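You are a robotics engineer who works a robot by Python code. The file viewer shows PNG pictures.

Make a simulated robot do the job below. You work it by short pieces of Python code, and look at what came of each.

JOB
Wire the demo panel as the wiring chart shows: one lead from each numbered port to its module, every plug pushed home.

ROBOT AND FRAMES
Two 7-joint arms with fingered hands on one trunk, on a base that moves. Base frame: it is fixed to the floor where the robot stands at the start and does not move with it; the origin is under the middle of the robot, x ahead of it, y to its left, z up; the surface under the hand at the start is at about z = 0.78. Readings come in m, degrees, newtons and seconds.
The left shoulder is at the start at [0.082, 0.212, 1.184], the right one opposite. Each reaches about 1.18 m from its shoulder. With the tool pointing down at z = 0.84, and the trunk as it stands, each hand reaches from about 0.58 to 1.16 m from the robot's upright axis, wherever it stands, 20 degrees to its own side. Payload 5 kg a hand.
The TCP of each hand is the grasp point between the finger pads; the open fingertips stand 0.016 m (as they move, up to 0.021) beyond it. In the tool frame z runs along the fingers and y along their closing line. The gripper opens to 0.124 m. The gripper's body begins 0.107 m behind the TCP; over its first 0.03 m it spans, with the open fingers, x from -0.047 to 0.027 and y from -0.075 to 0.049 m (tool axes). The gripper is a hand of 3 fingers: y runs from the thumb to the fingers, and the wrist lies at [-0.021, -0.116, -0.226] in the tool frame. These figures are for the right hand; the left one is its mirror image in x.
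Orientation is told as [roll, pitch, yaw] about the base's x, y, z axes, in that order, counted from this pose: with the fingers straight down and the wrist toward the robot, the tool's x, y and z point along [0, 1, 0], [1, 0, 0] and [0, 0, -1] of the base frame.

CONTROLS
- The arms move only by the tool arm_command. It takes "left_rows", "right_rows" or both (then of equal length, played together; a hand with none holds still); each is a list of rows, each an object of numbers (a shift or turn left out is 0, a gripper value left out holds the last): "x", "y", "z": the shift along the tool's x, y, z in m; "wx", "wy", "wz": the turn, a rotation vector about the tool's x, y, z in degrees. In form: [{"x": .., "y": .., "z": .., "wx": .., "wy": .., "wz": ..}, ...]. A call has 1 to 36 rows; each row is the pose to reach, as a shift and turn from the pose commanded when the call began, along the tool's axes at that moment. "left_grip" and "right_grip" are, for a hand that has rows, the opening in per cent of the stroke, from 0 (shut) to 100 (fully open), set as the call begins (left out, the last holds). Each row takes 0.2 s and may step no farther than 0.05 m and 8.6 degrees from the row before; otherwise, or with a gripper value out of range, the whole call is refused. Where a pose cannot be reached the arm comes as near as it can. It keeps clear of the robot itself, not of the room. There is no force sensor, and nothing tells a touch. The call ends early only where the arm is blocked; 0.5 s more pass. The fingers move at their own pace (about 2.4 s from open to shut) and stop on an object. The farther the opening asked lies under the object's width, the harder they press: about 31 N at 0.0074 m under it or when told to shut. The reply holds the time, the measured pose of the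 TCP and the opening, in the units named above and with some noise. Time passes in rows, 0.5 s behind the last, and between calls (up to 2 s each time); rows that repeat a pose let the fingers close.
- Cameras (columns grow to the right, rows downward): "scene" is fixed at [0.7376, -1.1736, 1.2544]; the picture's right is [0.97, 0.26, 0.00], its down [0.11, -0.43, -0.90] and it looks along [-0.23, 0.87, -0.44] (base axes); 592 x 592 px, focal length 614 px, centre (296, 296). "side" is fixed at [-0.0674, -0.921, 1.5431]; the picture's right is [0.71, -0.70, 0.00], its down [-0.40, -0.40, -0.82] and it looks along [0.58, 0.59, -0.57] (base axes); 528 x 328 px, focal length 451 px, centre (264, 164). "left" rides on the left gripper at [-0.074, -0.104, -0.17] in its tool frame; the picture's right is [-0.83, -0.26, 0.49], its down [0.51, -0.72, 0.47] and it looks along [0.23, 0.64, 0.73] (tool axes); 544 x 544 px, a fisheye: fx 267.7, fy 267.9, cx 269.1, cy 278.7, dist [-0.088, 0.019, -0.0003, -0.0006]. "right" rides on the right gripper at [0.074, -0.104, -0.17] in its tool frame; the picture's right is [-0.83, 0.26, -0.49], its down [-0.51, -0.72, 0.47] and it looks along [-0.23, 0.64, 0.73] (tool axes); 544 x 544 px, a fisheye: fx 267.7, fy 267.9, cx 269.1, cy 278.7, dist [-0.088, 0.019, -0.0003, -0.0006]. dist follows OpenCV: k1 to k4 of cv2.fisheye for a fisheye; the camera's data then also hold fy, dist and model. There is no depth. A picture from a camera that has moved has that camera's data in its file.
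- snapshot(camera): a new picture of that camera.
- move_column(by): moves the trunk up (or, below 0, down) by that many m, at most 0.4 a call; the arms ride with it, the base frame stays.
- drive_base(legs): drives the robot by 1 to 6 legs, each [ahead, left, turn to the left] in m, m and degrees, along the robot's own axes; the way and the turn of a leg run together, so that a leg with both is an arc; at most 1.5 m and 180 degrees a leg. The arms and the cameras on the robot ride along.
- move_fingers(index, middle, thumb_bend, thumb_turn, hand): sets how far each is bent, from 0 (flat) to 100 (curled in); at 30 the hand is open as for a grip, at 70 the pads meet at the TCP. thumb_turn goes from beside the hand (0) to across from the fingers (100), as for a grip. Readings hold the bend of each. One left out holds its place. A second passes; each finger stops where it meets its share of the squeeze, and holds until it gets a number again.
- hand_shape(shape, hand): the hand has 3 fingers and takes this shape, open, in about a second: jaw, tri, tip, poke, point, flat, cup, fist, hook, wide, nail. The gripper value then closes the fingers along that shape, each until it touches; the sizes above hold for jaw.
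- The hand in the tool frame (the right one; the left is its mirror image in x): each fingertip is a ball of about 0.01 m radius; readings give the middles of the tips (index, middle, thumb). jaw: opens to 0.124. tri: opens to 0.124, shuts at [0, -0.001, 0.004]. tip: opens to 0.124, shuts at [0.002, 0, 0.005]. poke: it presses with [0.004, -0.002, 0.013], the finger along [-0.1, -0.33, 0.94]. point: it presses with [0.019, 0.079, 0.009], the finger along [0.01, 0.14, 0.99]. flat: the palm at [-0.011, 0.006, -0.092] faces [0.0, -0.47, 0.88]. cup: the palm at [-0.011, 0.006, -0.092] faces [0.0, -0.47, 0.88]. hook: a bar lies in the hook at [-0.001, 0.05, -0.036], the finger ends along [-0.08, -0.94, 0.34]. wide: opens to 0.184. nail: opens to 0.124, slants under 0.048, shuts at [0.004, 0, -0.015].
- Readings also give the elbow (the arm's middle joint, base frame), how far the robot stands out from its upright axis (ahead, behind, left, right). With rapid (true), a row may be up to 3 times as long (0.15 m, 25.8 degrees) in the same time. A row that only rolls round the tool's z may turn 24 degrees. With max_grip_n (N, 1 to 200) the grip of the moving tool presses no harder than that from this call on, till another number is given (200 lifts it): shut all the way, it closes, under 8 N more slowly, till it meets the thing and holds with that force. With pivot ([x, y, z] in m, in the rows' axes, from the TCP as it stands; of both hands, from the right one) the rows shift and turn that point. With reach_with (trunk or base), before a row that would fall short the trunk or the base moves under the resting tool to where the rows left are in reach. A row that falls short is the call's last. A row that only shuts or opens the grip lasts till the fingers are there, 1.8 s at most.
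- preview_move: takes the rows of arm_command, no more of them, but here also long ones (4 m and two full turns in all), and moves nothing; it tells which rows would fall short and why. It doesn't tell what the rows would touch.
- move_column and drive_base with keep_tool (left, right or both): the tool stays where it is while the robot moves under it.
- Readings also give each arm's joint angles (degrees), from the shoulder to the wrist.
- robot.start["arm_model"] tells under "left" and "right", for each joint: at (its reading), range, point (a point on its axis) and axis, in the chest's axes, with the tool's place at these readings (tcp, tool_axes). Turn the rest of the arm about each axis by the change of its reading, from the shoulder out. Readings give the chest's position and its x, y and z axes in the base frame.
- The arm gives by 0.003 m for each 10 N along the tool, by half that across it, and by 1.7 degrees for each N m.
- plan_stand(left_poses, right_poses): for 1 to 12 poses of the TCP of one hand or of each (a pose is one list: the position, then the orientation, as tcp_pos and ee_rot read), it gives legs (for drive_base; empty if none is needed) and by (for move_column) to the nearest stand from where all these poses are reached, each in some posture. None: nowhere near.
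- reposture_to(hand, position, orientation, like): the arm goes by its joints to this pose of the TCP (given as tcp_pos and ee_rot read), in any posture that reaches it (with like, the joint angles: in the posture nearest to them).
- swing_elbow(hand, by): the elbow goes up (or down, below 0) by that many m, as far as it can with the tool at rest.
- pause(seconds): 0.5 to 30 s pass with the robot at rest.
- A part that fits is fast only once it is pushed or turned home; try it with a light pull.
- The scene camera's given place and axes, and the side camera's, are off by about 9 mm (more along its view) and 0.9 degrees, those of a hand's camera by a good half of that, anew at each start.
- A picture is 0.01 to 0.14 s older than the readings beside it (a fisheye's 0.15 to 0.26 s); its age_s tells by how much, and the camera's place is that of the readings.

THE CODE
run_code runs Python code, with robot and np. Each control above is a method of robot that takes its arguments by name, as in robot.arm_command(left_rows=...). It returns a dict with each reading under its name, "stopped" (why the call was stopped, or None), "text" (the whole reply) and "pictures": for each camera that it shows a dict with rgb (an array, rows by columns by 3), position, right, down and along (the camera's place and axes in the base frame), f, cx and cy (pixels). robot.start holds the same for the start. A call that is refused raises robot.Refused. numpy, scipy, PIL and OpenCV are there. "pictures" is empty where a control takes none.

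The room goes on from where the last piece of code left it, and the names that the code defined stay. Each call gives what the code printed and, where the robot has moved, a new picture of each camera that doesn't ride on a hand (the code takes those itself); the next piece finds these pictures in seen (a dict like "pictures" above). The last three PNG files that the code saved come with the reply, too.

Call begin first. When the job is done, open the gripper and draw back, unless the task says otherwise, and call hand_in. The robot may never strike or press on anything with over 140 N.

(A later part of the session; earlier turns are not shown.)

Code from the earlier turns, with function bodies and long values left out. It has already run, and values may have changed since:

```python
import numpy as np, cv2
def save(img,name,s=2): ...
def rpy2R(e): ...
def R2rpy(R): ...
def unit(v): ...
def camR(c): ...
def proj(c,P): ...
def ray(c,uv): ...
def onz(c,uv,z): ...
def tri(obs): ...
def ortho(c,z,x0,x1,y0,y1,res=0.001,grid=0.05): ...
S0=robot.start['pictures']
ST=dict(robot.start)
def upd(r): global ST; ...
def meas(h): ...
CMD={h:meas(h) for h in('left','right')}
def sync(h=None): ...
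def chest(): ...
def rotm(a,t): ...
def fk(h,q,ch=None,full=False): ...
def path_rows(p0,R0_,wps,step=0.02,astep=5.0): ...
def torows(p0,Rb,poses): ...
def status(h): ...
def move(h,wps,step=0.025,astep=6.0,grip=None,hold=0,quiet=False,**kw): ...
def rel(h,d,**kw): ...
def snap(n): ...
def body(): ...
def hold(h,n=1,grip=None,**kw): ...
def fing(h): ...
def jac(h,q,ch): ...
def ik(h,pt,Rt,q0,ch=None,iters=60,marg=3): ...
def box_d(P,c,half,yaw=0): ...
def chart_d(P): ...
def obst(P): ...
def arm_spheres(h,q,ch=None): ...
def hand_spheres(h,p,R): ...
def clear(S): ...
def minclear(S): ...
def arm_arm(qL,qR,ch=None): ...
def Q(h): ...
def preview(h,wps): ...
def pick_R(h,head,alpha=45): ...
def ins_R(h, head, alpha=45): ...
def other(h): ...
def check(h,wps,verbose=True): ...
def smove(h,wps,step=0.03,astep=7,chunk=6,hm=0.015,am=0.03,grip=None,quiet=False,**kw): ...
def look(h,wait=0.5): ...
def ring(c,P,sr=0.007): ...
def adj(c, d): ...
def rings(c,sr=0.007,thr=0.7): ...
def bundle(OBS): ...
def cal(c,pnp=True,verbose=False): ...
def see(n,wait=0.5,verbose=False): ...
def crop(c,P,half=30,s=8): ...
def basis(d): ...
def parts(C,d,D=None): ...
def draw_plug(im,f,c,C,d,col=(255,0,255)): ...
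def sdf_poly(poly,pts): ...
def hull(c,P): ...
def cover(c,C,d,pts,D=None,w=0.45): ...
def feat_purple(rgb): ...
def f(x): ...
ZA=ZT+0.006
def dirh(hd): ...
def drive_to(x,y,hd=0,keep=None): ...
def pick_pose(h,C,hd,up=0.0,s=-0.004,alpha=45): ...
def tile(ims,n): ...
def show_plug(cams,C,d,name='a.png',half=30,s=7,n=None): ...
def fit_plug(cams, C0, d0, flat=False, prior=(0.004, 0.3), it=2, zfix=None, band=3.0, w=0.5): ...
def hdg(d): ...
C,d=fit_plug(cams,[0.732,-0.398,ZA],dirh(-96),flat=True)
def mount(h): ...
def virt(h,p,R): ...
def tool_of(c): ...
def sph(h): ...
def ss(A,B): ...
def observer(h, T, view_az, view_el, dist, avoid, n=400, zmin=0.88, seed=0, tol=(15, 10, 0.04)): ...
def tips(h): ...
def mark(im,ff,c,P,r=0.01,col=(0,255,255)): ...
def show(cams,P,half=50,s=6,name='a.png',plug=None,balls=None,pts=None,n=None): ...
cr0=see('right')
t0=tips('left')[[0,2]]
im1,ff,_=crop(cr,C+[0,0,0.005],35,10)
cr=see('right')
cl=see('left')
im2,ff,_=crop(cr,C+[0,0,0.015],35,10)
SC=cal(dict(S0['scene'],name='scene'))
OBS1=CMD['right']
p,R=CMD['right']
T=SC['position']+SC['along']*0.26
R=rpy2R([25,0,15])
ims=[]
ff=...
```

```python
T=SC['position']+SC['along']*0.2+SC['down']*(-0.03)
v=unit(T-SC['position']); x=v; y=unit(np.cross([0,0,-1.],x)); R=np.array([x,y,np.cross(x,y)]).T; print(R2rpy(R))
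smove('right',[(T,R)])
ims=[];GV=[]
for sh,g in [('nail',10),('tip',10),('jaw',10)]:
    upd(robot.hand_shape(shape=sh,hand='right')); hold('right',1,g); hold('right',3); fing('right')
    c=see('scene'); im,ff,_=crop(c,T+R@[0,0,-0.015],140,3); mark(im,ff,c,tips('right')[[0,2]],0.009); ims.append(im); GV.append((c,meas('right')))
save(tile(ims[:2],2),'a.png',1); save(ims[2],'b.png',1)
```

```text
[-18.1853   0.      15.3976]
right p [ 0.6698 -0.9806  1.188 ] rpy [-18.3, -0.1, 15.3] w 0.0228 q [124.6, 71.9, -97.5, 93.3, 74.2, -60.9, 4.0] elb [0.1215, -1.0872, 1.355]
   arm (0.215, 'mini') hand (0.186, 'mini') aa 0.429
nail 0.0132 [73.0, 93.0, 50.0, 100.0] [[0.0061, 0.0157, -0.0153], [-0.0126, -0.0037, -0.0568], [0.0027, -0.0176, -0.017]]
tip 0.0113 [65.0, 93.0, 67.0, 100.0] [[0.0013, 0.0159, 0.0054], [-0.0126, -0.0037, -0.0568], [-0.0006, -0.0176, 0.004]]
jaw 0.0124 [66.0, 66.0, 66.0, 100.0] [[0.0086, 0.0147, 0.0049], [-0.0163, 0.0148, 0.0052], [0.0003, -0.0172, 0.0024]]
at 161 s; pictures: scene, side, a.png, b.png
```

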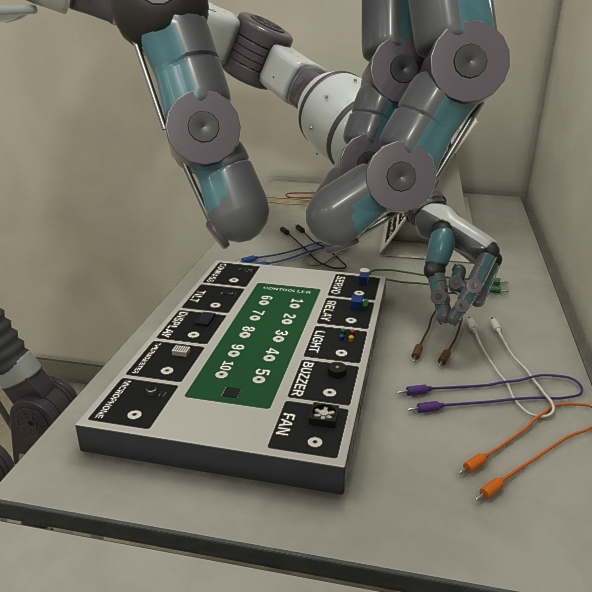

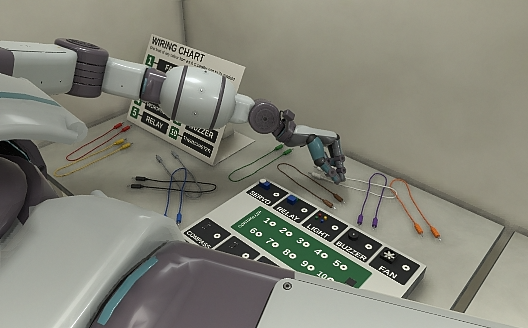

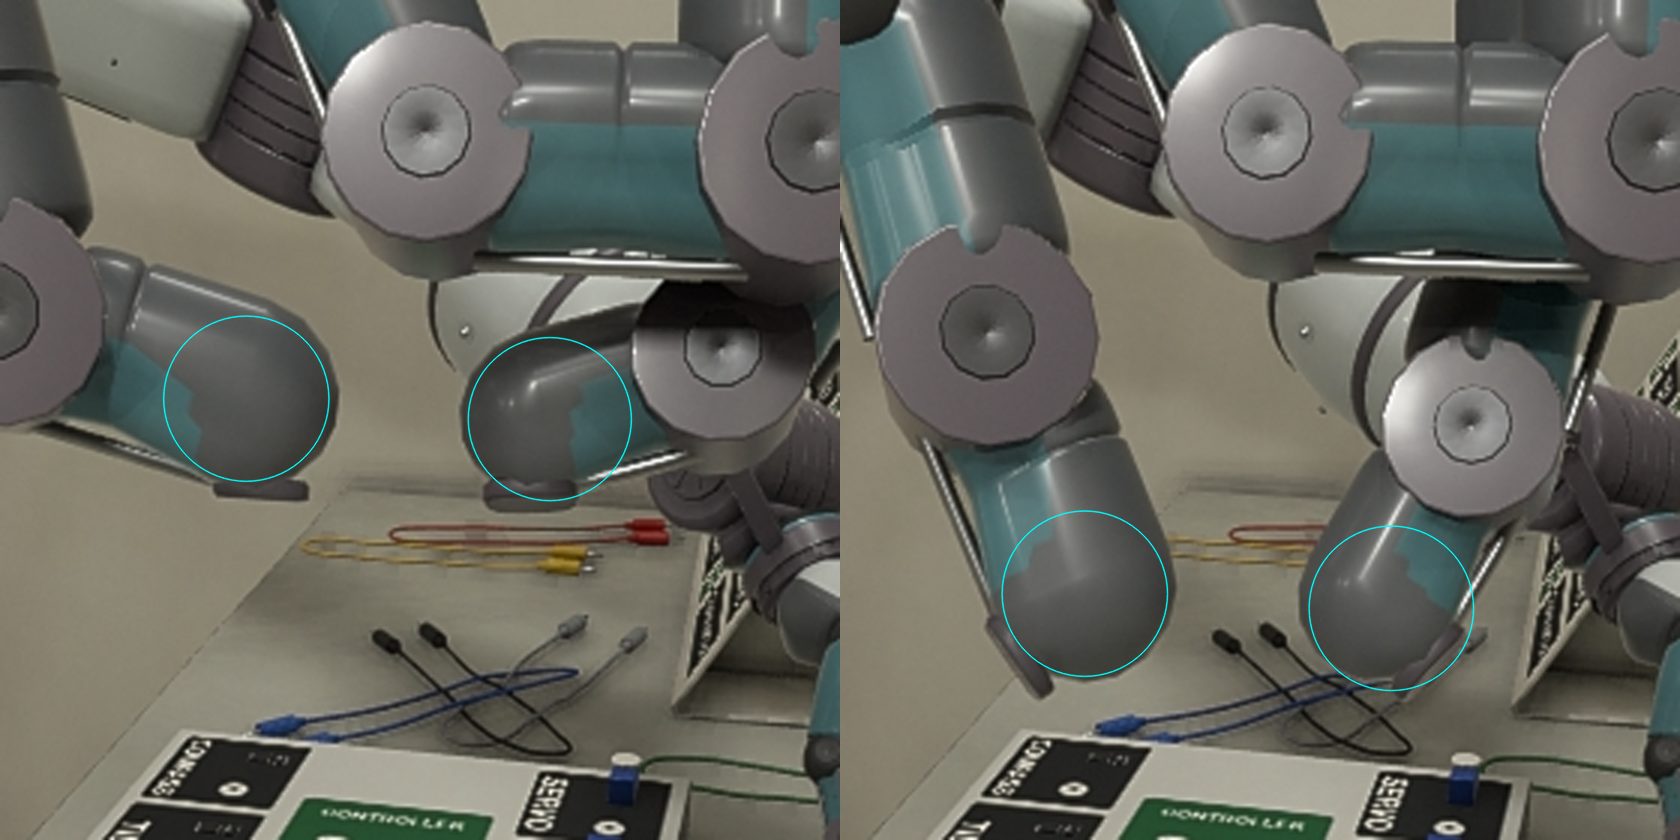

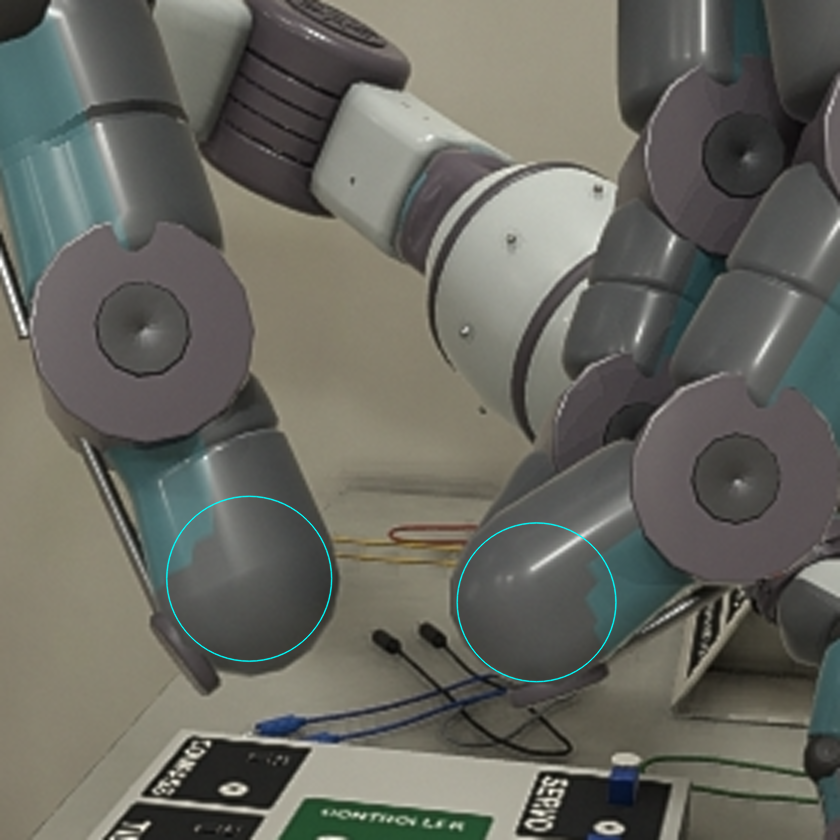

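```python
upd(robot.hand_shape(shape='tip',hand='right')); hold('right',1,10)
smove('right',[([0.68,-0.75,1.05],rpy2R([0,0,0])),(OBS1[0]+[-0.1,-0.1,0.08],OBS1[1]),OBS1])
hold('left',1,17)
cr=see('right'); c0=see('left')
C,d=fit_plug([cr],C,d,flat=True,zfix=ZA); print(C,hdg(d))
show_plug([cr,c0],C,d,half=30,s=8)
```

```text
right p [ 0.8263 -0.4504  0.9168] rpy [-35.4, -43.1, 92.2] w 0.0124 q [93.6, 28.9, -104.0, 57.8, 27.9, 39.4, 26.8] elb [0.3638, -0.8451, 1.1781]
   arm (0.092, 'panel') hand (0.043, 'panel') aa 0.08
[ 0.7306 -0.3995  0.787 ] -103.02775004099273
at 175 s; pictures: scene, side, a.png
```

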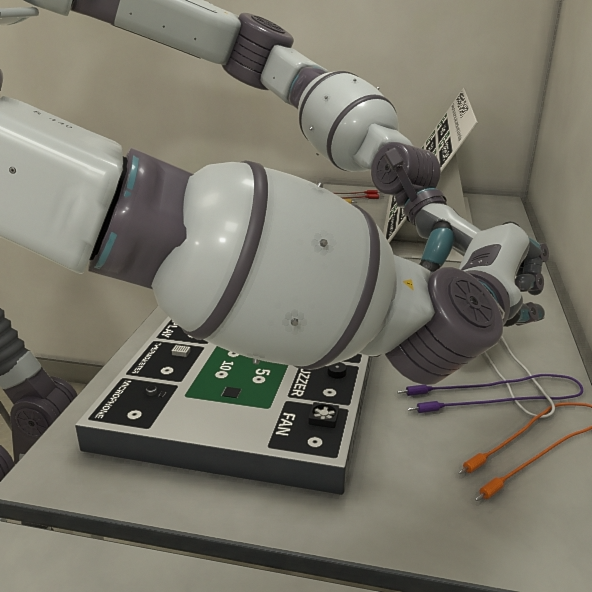

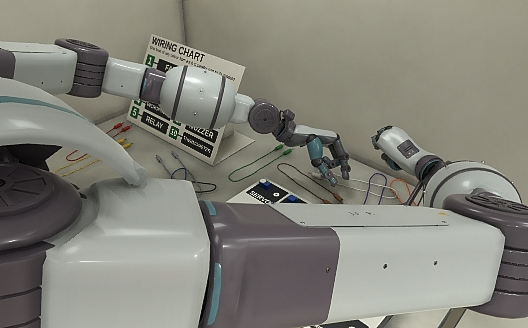

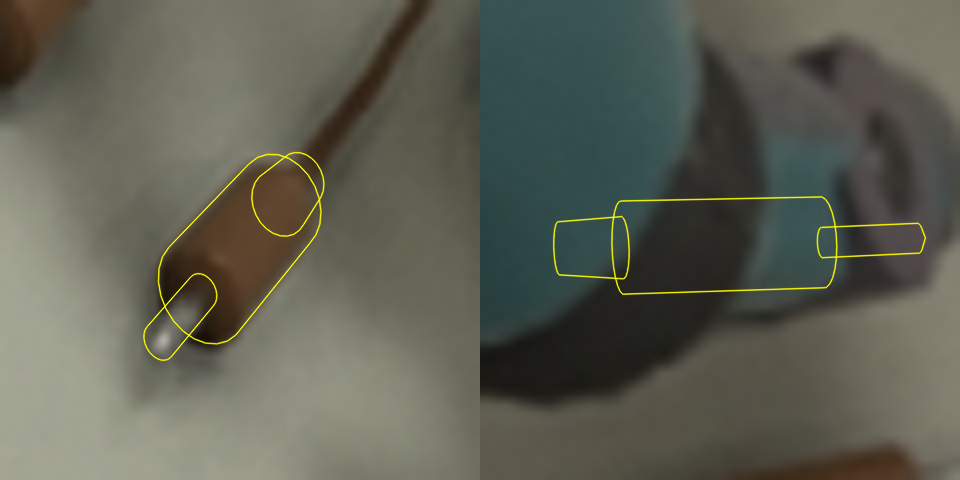

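```python
def pinch_frame(h,alpha=45):
    s=1 if h=='right' else -1
    y=unit([s*0.0028,0.032,0.0014]); a=np.radians(alpha); dd=np.array([s*np.cos(a),0,np.sin(a)]); dd=unit(dd-y*(dd@y))
    dn=np.array([-s*np.sin(a),0,np.cos(a)]); dn=unit(dn-y*(dn@y)-dd*(dn@dd))
    return dd,y,dn
PC={'right':np.array([0.001,-0.0005,0.0043]),'left':np.array([-0.001,-0.0005,0.0043])}
def pick_pose(h,C,hd,up=0.0,s=-0.003,alpha=45,roll=2.0):
    dd,y,dn=pinch_frame(h,alpha); r=np.radians(roll); dn2=dn*np.cos(r)+y*np.sin(r)
    d=dirh(hd); Z=np.array([0,0,-1.])
    R=np.array([d,Z,np.cross(d,Z)]).T@np.array([dd,dn2,np.cross(dd,dn2)])
    return np.array([C[0],C[1],C[2]+0.0045+up])+d*s-R@PC[h],R
smove('left',[pick_pose('left',C,hdg(d),0.012)],hm=-0.02)
move('left',[pick_pose('left',C,hdg(d),-0.001)],step=0.004,hold=2)
ims=[]
def rec():
    c=see('right',0); t=tips('left')[[0,2]]; print(ST['left_width'],t.ravel(),ST['left_tcp_pos']); im,ff,_=crop(c,C+[0,0,0.004],30,8); mark(im,ff,c,t,0.0095); ims.append(im)
rec()
for g in (13,10,7,4):
    hold('left',1,g,max_grip_n=200); hold('left',3); rec()
save(tile(ims,3),'a.png',1)
```

```text
left p [ 0.7345 -0.3938  0.8064] rpy [-44.8, 3.7, -7.9] w 0.0198 q [80.1, 35.4, -84.7, 71.9, 100.8, -22.1, 24.7] elb [0.3082, 0.0286, 1.1103]
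   arm (0.057, 'panel') hand (0.03, 'table') aa 0.111
left p [ 0.7332 -0.3923  0.7964] rpy [-45.0, 3.4, -7.8] w 0.0203 q [78.8, 34.9, -83.6, 70.9, 101.6, -22.0, 22.7] elb [0.3051, 0.0248, 1.1035]
   err mm [0.8 0.6 3.6] deg 0.41
0.0203 [ 0.7521 -0.3997  0.7932  0.7119 -0.3922  0.795 ] [0.7332, -0.3923, 0.7964]
0.0147 [ 0.7462 -0.4007  0.7926  0.7141 -0.3926  0.7952] [0.7322, -0.3925, 0.7955]
0.0107 [ 0.7444 -0.3986  0.791   0.7191 -0.3936  0.7935] [0.7326, -0.3913, 0.7937]
0.0087 [ 0.7447 -0.3988  0.7915  0.7203 -0.3928  0.7929] [0.7326, -0.3913, 0.7937]
0.0069 [ 0.7409 -0.3998  0.797   0.7242 -0.3937  0.7978] [0.7331, -0.3926, 0.7975]
at 185 s; pictures: scene, side, a.png
```

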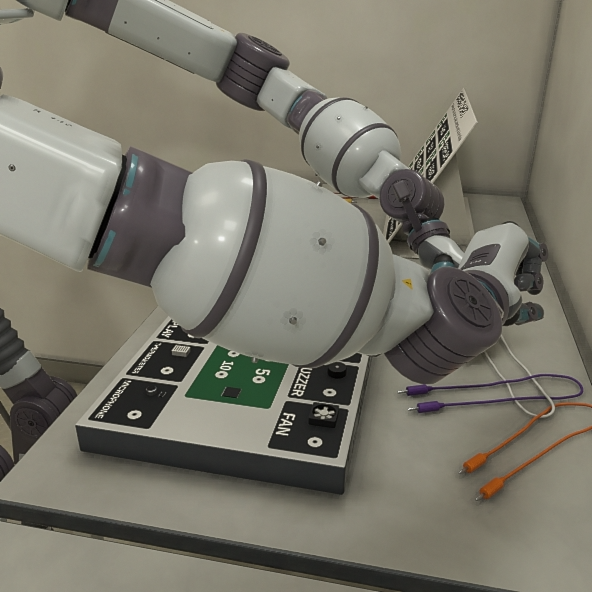

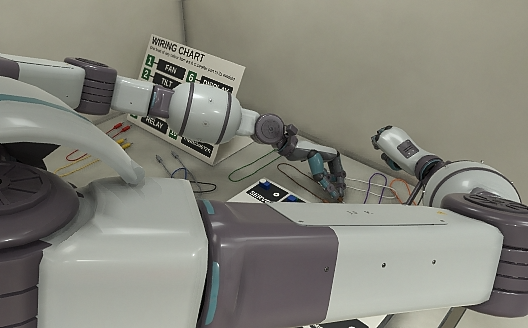

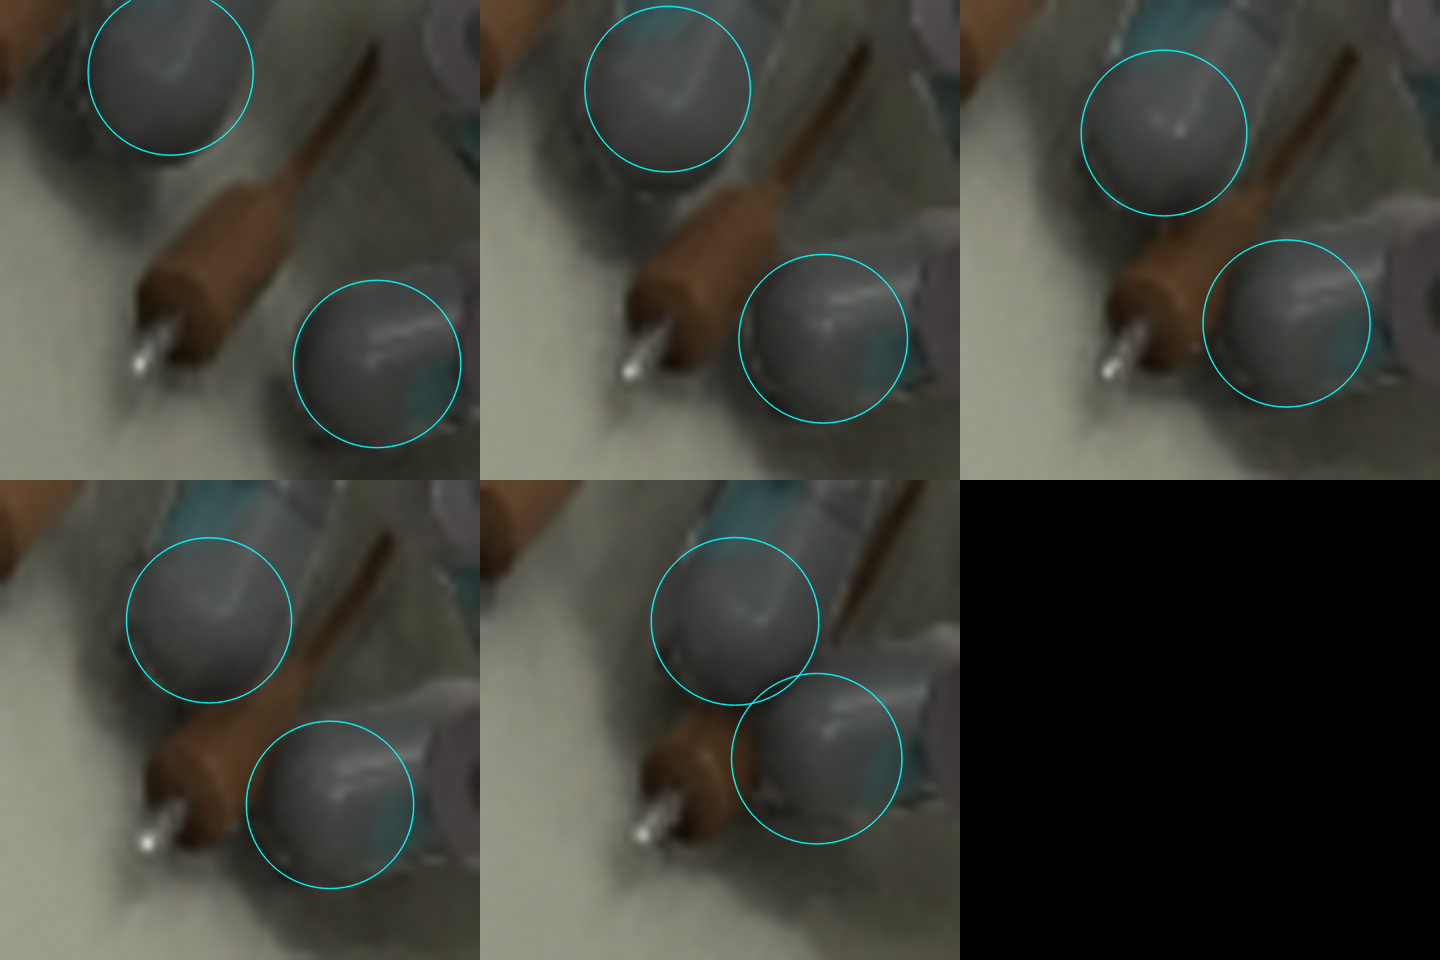

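```python
hold('left',1,15); ims=[]
for up in(-0.003,-0.005):
    move('left',[pick_pose('left',C,hdg(d),up)],step=0.004,hold=2,quiet=True); rec()
hold('left',1,8); hold('left',2); rec()
for up in(0.002,0.012):
    move('left',[pick_pose('left',C,hdg(d),up)],step=0.004,hold=1,quiet=True); rec()
upd(robot.pause(seconds=4)); rec()
save(tile(ims,3),'a.png',1)
```

```text
0.0169 [ 0.7489 -0.4005  0.7928  0.7124 -0.3934  0.7951] [0.733, -0.3925, 0.7958]
0.0189 [ 0.7497 -0.4005  0.7933  0.7121 -0.3932  0.7951] [0.7329, -0.393, 0.7966]
0.0109 [ 0.7425 -0.4009  0.796   0.7204 -0.3939  0.7967] [0.7336, -0.3941, 0.7966]
0.0072 [ 0.7419 -0.4     0.7944  0.7193 -0.3952  0.7956] [0.7319, -0.3934, 0.7963]
0.0078 [ 0.7476 -0.4006  0.8012  0.7175 -0.3936  0.8033] [0.7334, -0.3929, 0.805]
0.0078 [ 0.7474 -0.4007  0.8009  0.7173 -0.3937  0.803 ] [0.7332, -0.393, 0.8047]
at 197 s; pictures: scene, side, a.png
```

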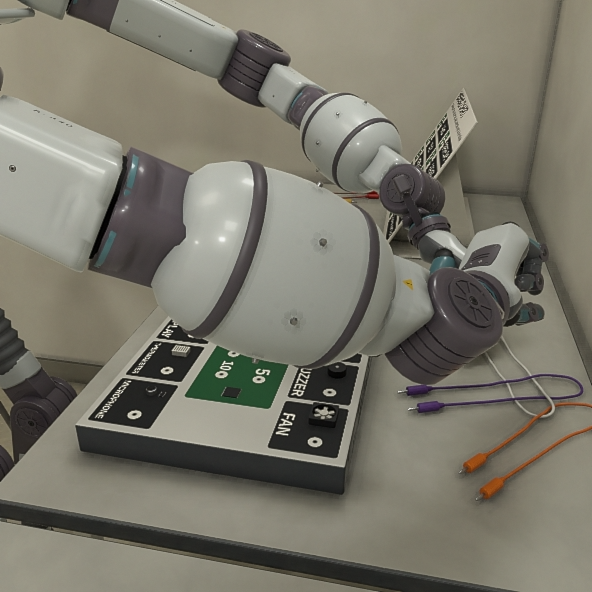

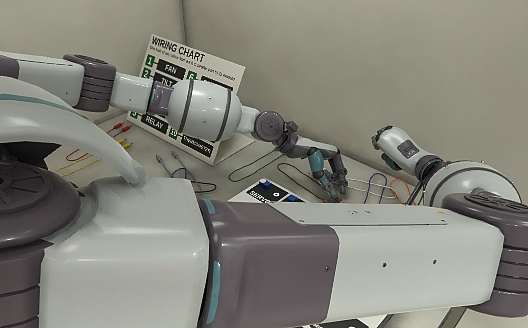

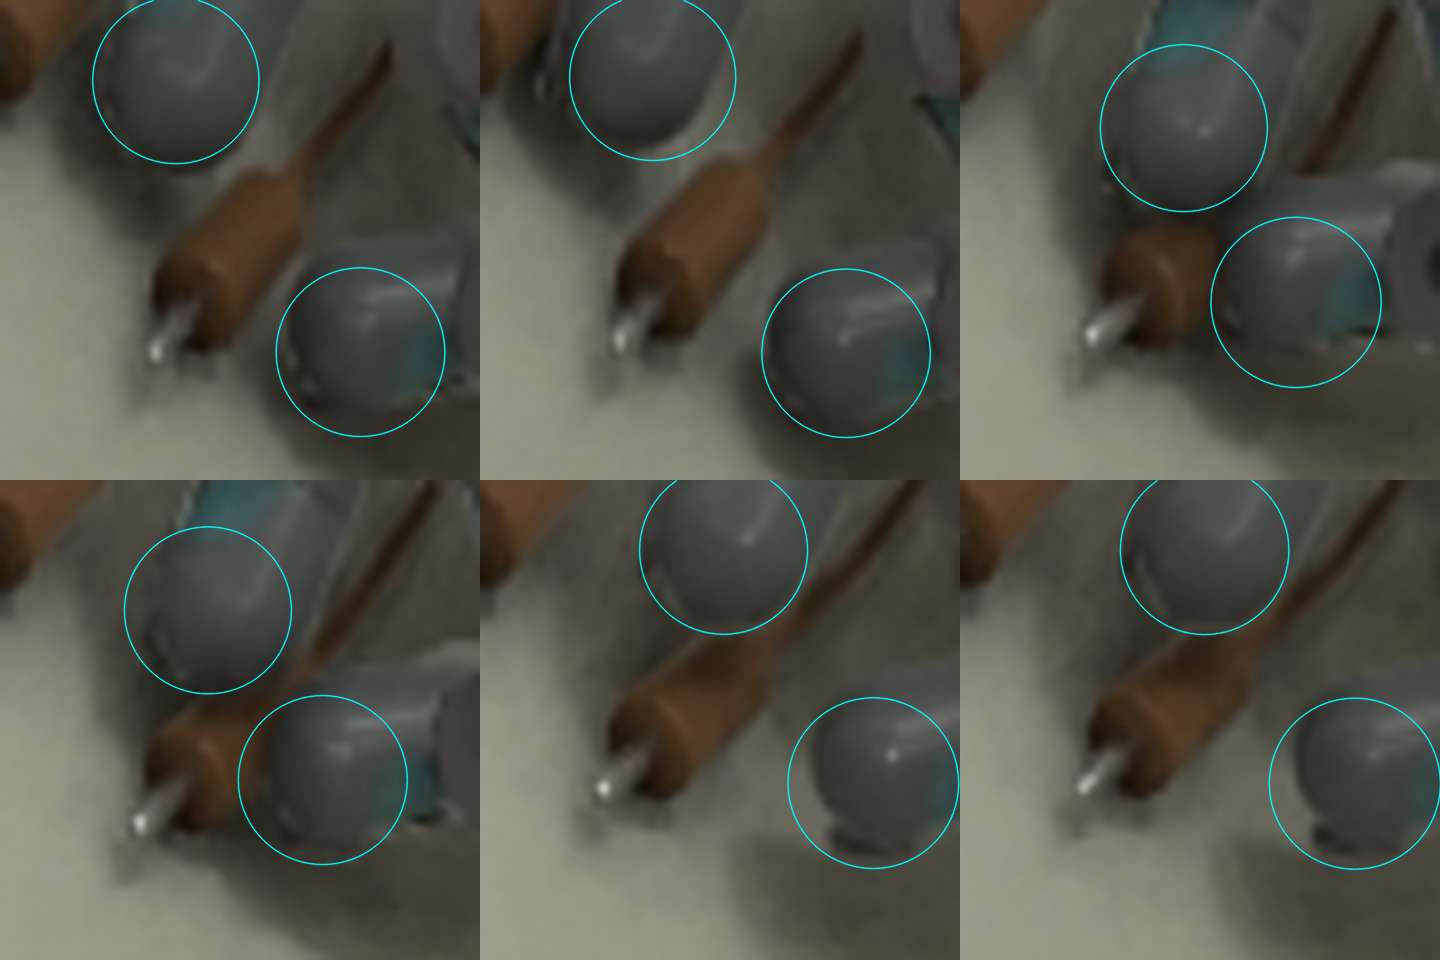

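```python
rel('left',[0,0,0.04],quiet=True)
cr=see('right'); C,d=fit_plug([cr],C,d,flat=True,zfix=ZA); print(C,hdg(d))
NC={'right':np.array([0.004,-0.0005,-0.0155]),'left':np.array([-0.004,-0.0005,-0.0155])}
def nail_pose(h,C,hd,up=0.0,s=0.0,radial=True):
    # upright nail pinch; radial: pin points to the camera side of the hand
    sg=1 if h=='right' else -1; d=dirh(hd)
    x=d*sg*(1 if radial else -1); z=np.array([0,0,-1.]); R=np.array([x,np.cross(z,x),z]).T
    return np.array([C[0],C[1],C[2]+0.0047+up])+d*s-R@NC[h],R
# observer steps back a little first
p,R=CMD['right']; smove('right',[(p+[-0.01,-0.04,0.0],R)])
upd(robot.hand_shape(shape='nail',hand='left')); hold('left',1,18); fing('left')
smove('left',[nail_pose('left',C,hdg(d),0.04)])
cr=see('right'); cl=see('left'); save(np.hstack([cl['rgb'],cr['rgb']]),'a.png',1.5)
```

```text
[ 0.7273 -0.396   0.787 ] -106.02743733891234
right p [ 0.8153 -0.4903  0.9175] rpy [-35.5, -43.0, 92.2] w 0.0124 q [93.9, 32.4, -105.5, 59.7, 28.7, 41.5, 26.1] elb [0.3499, -0.8722, 1.1848]
   arm (0.09, 'panel') hand (0.043, 'panel') aa 0.109
nail 0.0225 [72.0, 93.0, 50.0, 100.0] [[-0.0055, 0.0214, -0.0138], [0.0126, -0.0036, -0.0569], [-0.0028, -0.0231, -0.0156]]
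left p [ 0.7299 -0.3926  0.8155] rpy [0.1, -0.1, -15.8] w 0.0231 q [96.4, 29.5, -103.2, 83.1, 46.0, -45.0, 60.4] elb [0.3732, -0.0144, 1.202]
   arm (0.139, 'panel') hand (0.024, 'panel') aa 0.061
at 206 s; pictures: scene, side, a.png
```

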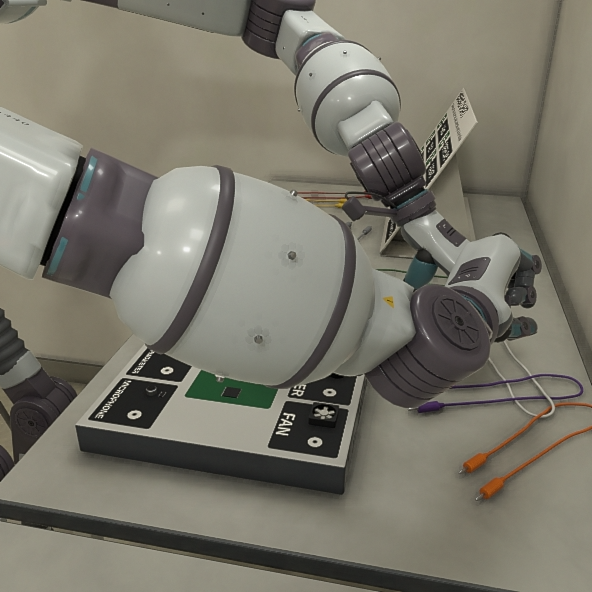

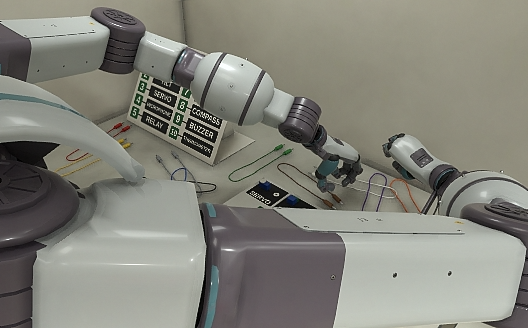

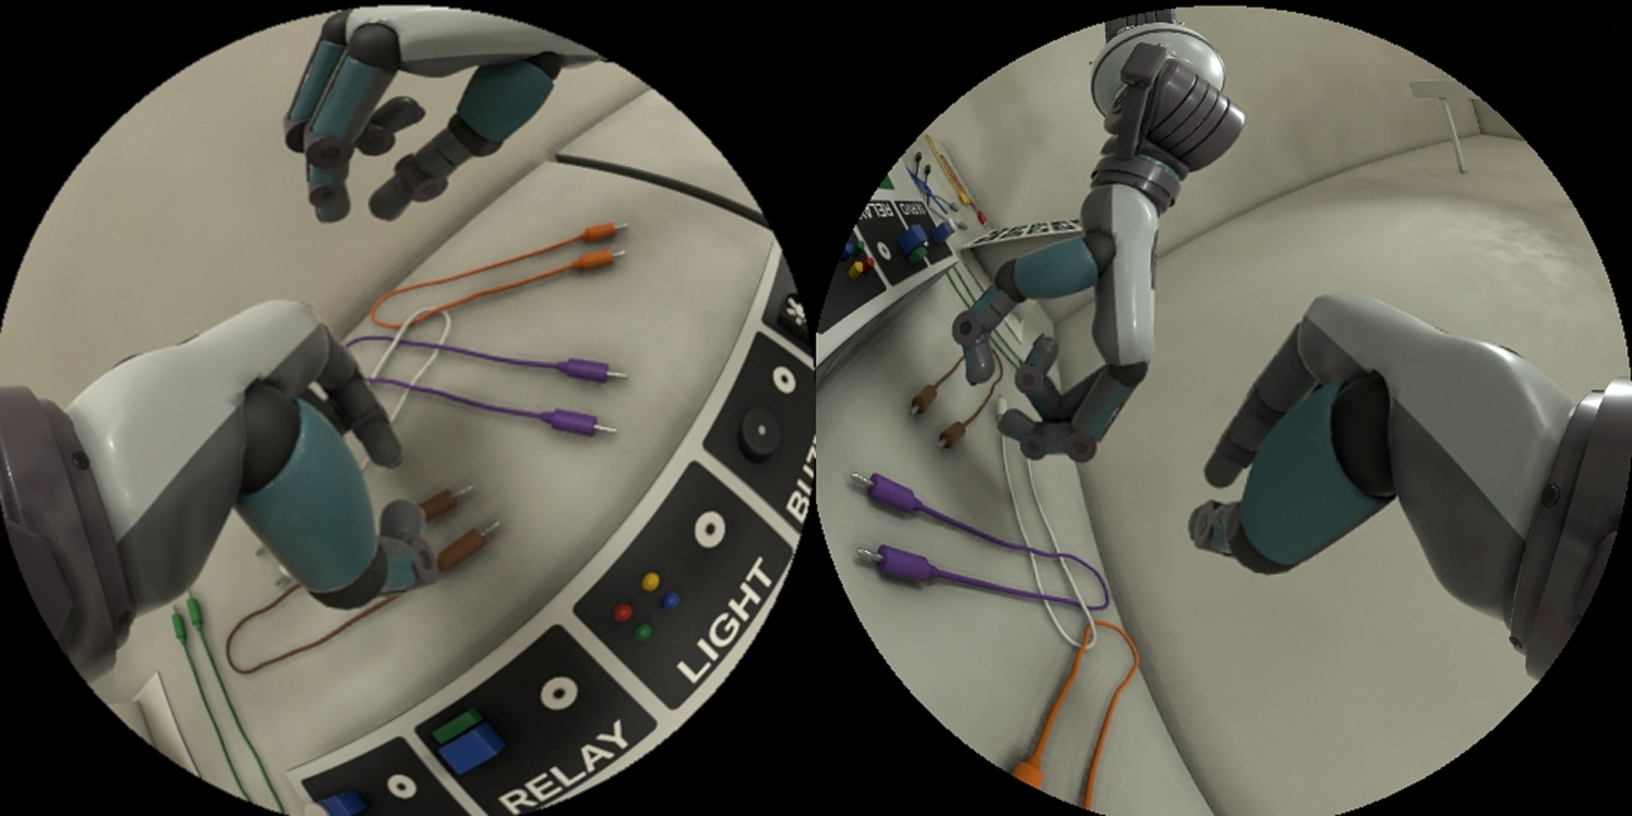

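```python
upd(robot.hand_shape(shape='tip',hand='left')); hold('left',1,16)
C,d=fit_plug([cr],C,d,flat=True,zfix=ZA); print(C,hdg(d))
smove('left',[pick_pose('left',C,hdg(d),0.012,s=0,alpha=0,roll=0)],hm=-0.02)
ims=[]
def rec(dz=0.004):
    c=see('right',0); t=tips('left')[[0,2]]; print(ST['left_width'],t.ravel(),ST['left_tcp_pos'],CMD['left'][0][2].round(4)); im,ff,_=crop(c,C+[0,0,dz],30,8); mark(im,ff,c,t,0.0095); ims.append(im); return c
for up in(0.004,0.0,-0.002):
    move('left',[pick_pose('left',C,hdg(d),up,s=0,alpha=0,roll=0)],step=0.004,hold=3,quiet=True); rec()
hold('left',1,0,max_grip_n=4); hold('left',2); rec()
rel('left',[0,0,0.016],step=0.004,quiet=True); rec(0.012)
upd(robot.pause(seconds=4)); rec(0.012)
save(tile(ims,3),'a.png',1)
```

```text
[ 0.7267 -0.3959  0.787 ] -105.63326191987667
left p [ 0.7288 -0.395   0.8067] rpy [-0.1, -2.7, -10.6] w 0.0201 q [94.0, 29.4, -101.6, 84.5, 37.9, -48.4, 69.7] elb [0.3648, -0.0166, 1.1866]
   arm (0.126, 'panel') hand (0.017, 'panel') aa 0.068
0.0201 [ 0.7456 -0.4016  0.7944  0.7064 -0.3929  0.7942] [0.7275, -0.3962, 0.7988] 0.7998
0.0204 [ 0.7454 -0.4018  0.794   0.7062 -0.3931  0.794 ] [0.7273, -0.3964, 0.7985] 0.7958
0.0198 [ 0.7454 -0.4019  0.7941  0.7062 -0.3932  0.7941] [0.7273, -0.3965, 0.7986] 0.7938
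0.0043 [ 0.7403 -0.3997  0.7915  0.7159 -0.3918  0.7917] [0.7275, -0.3944, 0.7961] 0.7938
0.0001 [ 0.7371 -0.4002  0.8032  0.7193 -0.3938  0.8043] [0.728, -0.3948, 0.8087] 0.8098
0.0001 [ 0.7355 -0.3994  0.8022  0.7201 -0.3935  0.8045] [0.7279, -0.395, 0.8083] 0.8098
at 221 s; pictures: scene, side, a.png
```

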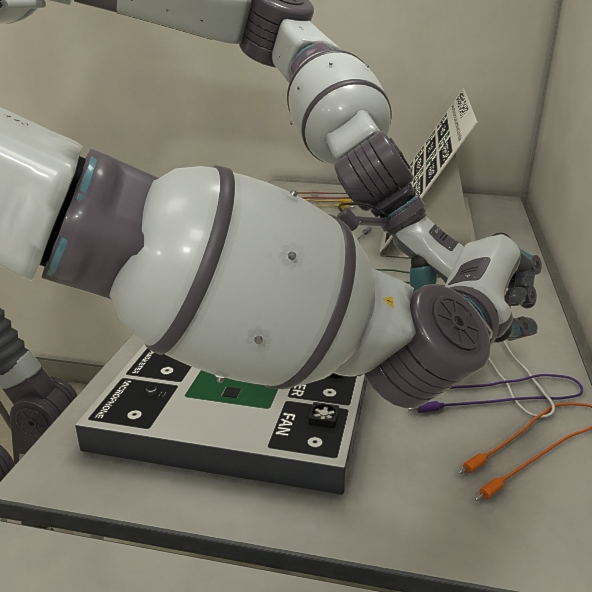

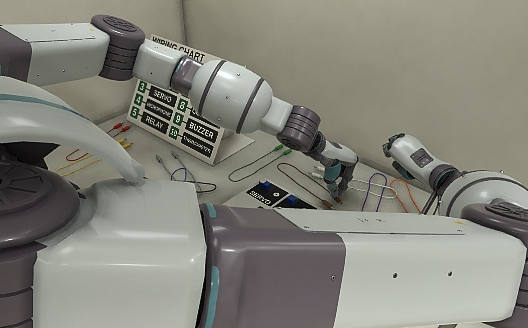

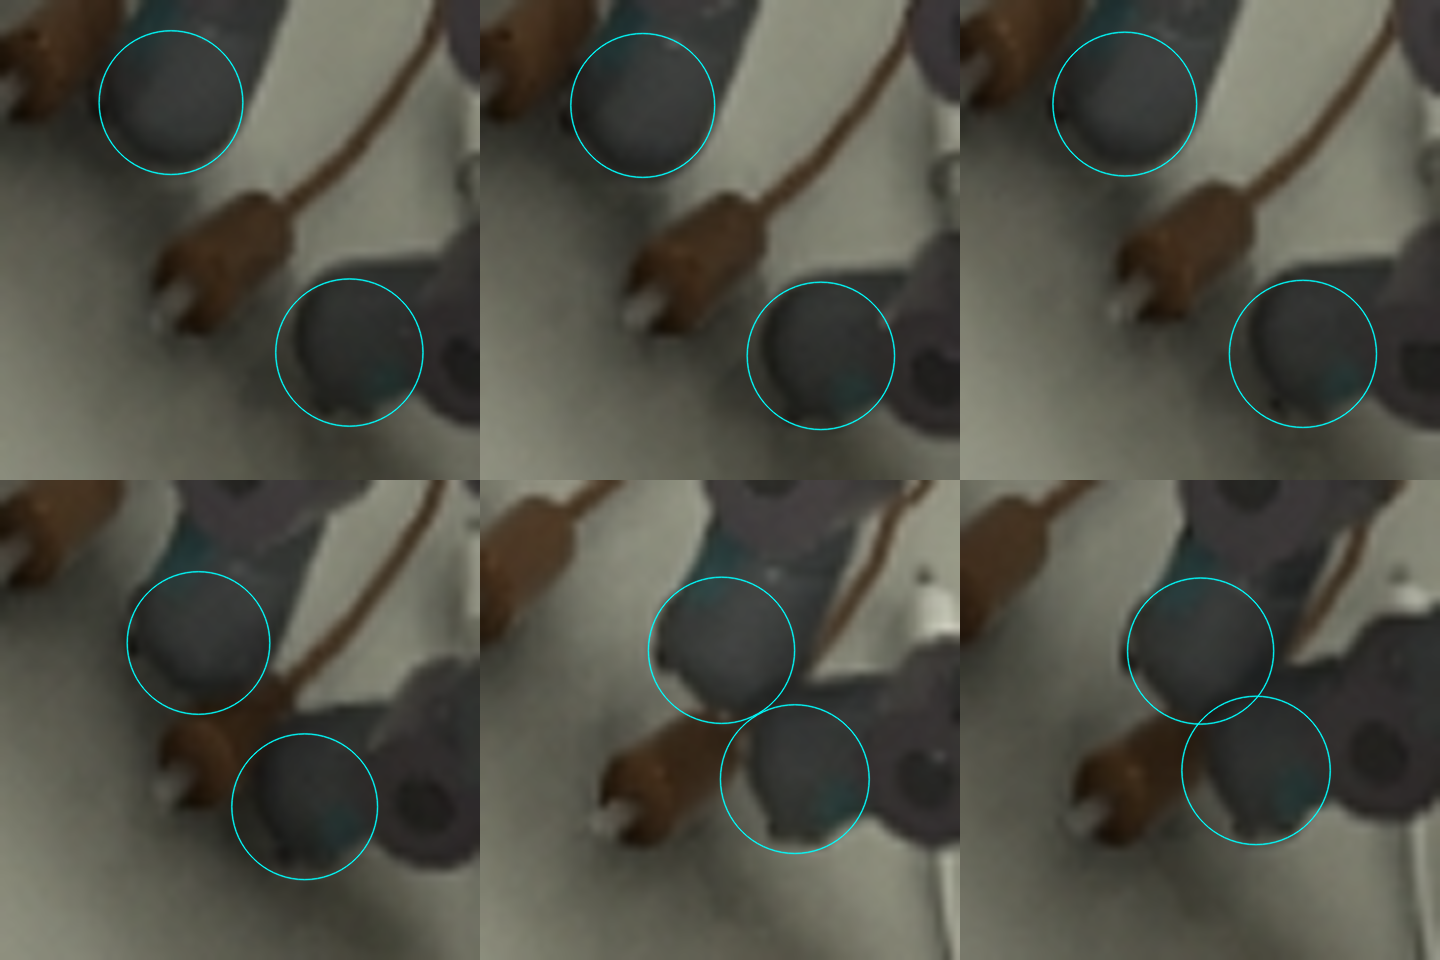

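```python
rel('left',[0,0,0.01],quiet=True); hold('left',1,31,max_grip_n=200); fing('left')
cr=see('right'); C,d=fit_plug([cr],C,d,flat=True,zfix=ZA); C2,d2=fit_plug([cr],[0.696,-0.396,ZA],dirh(-95),flat=True,zfix=ZA); print(C,hdg(d),C2,hdg(d2))
mid=(C+C2)/2; R=CMD['left'][1]; th=np.array(ST['left_fingertips'][2])
P=np.r_[mid[:2],0.7935]-R@th
move('left',[(P+[0,0,0.02],R),(P,R)],step=0.006,hold=1); print(tips('left'))
move('left',[(P+[-0.026,0.003,0],R)],step=0.005); print(tips('left'))
move('left',[(P+[-0.022,0.003,0],R),(P+[-0.022,0.003,0.05],R)],step=0.01)
cr=see('right'); cl=see('left'); show([cr,cl],mid,70,5)
```

```text
tip 0.0332 [57.0, 93.0, 59.0, 100.0] [[-0.0014, 0.0279, 0.0056], [0.013, -0.004, -0.0574], [-0.0001, -0.0298, 0.0038]]
[ 0.7271 -0.3944  0.787 ] -107.28566712879241 [ 0.6914 -0.3935  0.787 ] -96.96060831513057
left p [ 0.7386 -0.3993  0.798 ] rpy [-0.1, -2.5, -10.5] w 0.0332 q [94.1, 28.0, -102.0, 81.9, 38.6, -47.2, 69.1] elb [0.3698, -0.026, 1.185]
   err mm [ 0.2 -0.  -0.6] deg 0.17
[[ 0.766  -0.4058  0.7936]
 [ 0.7346 -0.3852  0.8551]
 [ 0.7095 -0.394   0.7929]]
left p [ 0.7126 -0.3971  0.7974] rpy [-0.1, -2.5, -10.5] w 0.0333 q [93.6, 30.0, -102.4, 86.5, 36.1, -49.0, 72.0] elb [0.3641, -0.0132, 1.1866]
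   err mm [ 0.2 -0.8 -1.2] deg 0.17
[[ 0.74   -0.4036  0.793 ]
 [ 0.7086 -0.383   0.8545]
 [ 0.6839 -0.3919  0.7928]]
left p [ 0.7159 -0.3969  0.8483] rpy [-0.1, -2.7, -10.5] w 0.0356 q [97.0, 31.3, -101.3, 89.6, 39.7, -51.7, 70.1] elb [0.3656, -0.0044, 1.2087]
   err mm [-0.5 -0.6 -0.3] deg 0.26
at 234 s; pictures: scene, side, a.png
```

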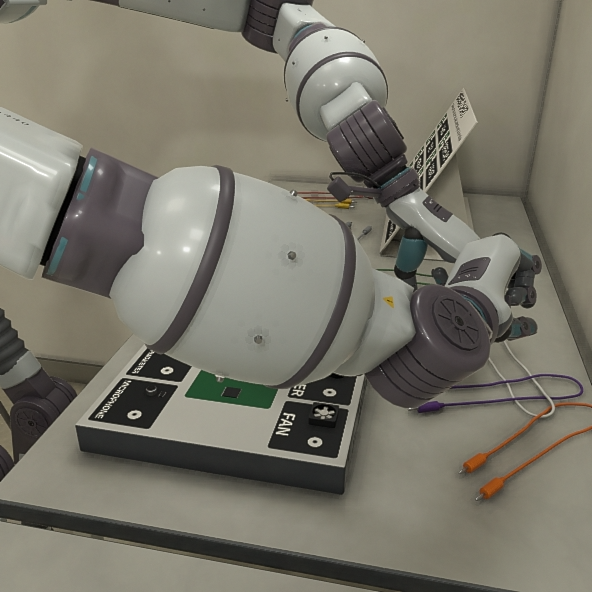

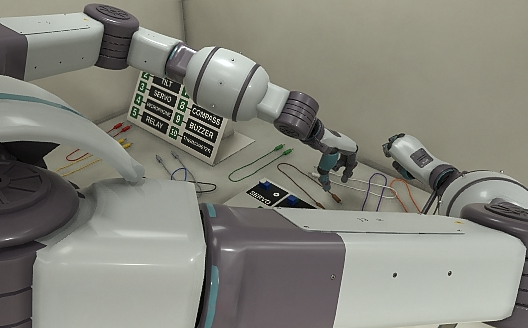

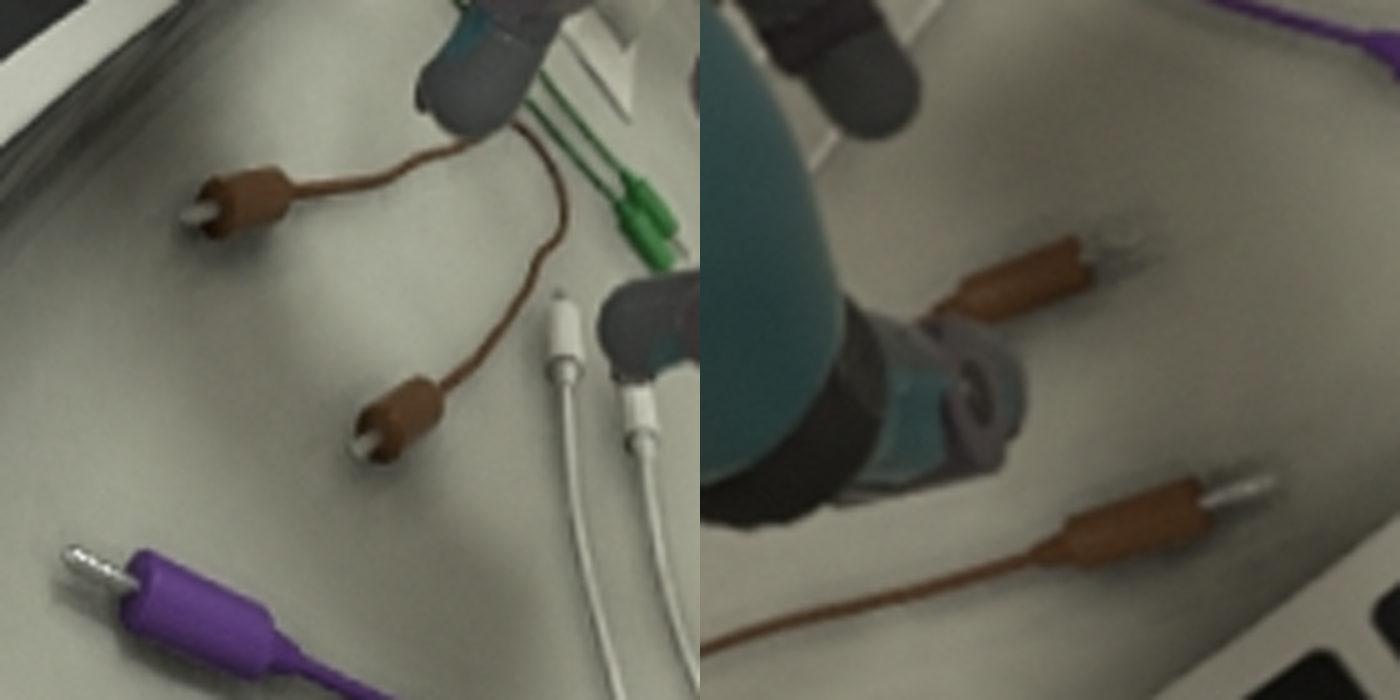

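```python
C,d=fit_plug([cr,cl],C,d,flat=True,zfix=ZA); print(C,hdg(d))
upd(robot.hand_shape(shape='nail',hand='left')); hold('left',1,18); fing('left')
smove('left',[nail_pose('left',C,hdg(d),0.03),nail_pose('left',C,hdg(d),0.01)],hm=-0.02,step=0.015)
ims=[]
for up in(0.002,-0.002):
    move('left',[nail_pose('left',C,hdg(d),up)],step=0.004,hold=3,quiet=True); rec()
hold('left',1,0,max_grip_n=5); hold('left',1); rec()
rel('left',[0,0,0.02],step=0.006,quiet=True); rec(0.014)
upd(robot.pause(seconds=4)); rec(0.014)
cl=see('left'); ims.append(crop(cl,C+[0,0,0.018],30,8)[0])
save(tile(ims,3),'a.png',1)
```

```text
[ 0.7265 -0.3961  0.787 ] -106.8840644493704
nail 0.0231 [72.0, 93.0, 50.0, 100.0] [[-0.005, 0.0214, -0.0143], [0.0124, -0.004, -0.0553], [-0.0033, -0.0234, -0.0172]]
left p [ 0.7283 -0.3927  0.7876] rpy [0.0, 0.0, -16.7] w 0.0219 q [94.5, 28.7, -103.5, 81.0, 44.8, -42.8, 59.9] elb [0.368, -0.0195, 1.1876]
   arm (0.112, 'panel') hand (0.015, 'panel') aa 0.077
0.0219 [ 0.7479 -0.4038  0.7926  0.7064 -0.39    0.794 ] [0.7288, -0.3929, 0.7783] 0.7782
0.0224 [ 0.7472 -0.4036  0.7899  0.7058 -0.3898  0.7913] [0.7282, -0.3927, 0.7756] 0.7742
0.0072 [ 0.7379 -0.403   0.7885  0.712  -0.3922  0.7908] [0.728, -0.3943, 0.7741] 0.7742
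0.0071 [ 0.7384 -0.4001  0.8088  0.7125 -0.3893  0.8111] [0.7285, -0.3913, 0.7944] 0.7942
0.0071 [ 0.7383 -0.4001  0.8085  0.7125 -0.3893  0.8108] [0.7284, -0.3914, 0.7941] 0.7942
at 248 s; pictures: scene, side, a.png
```

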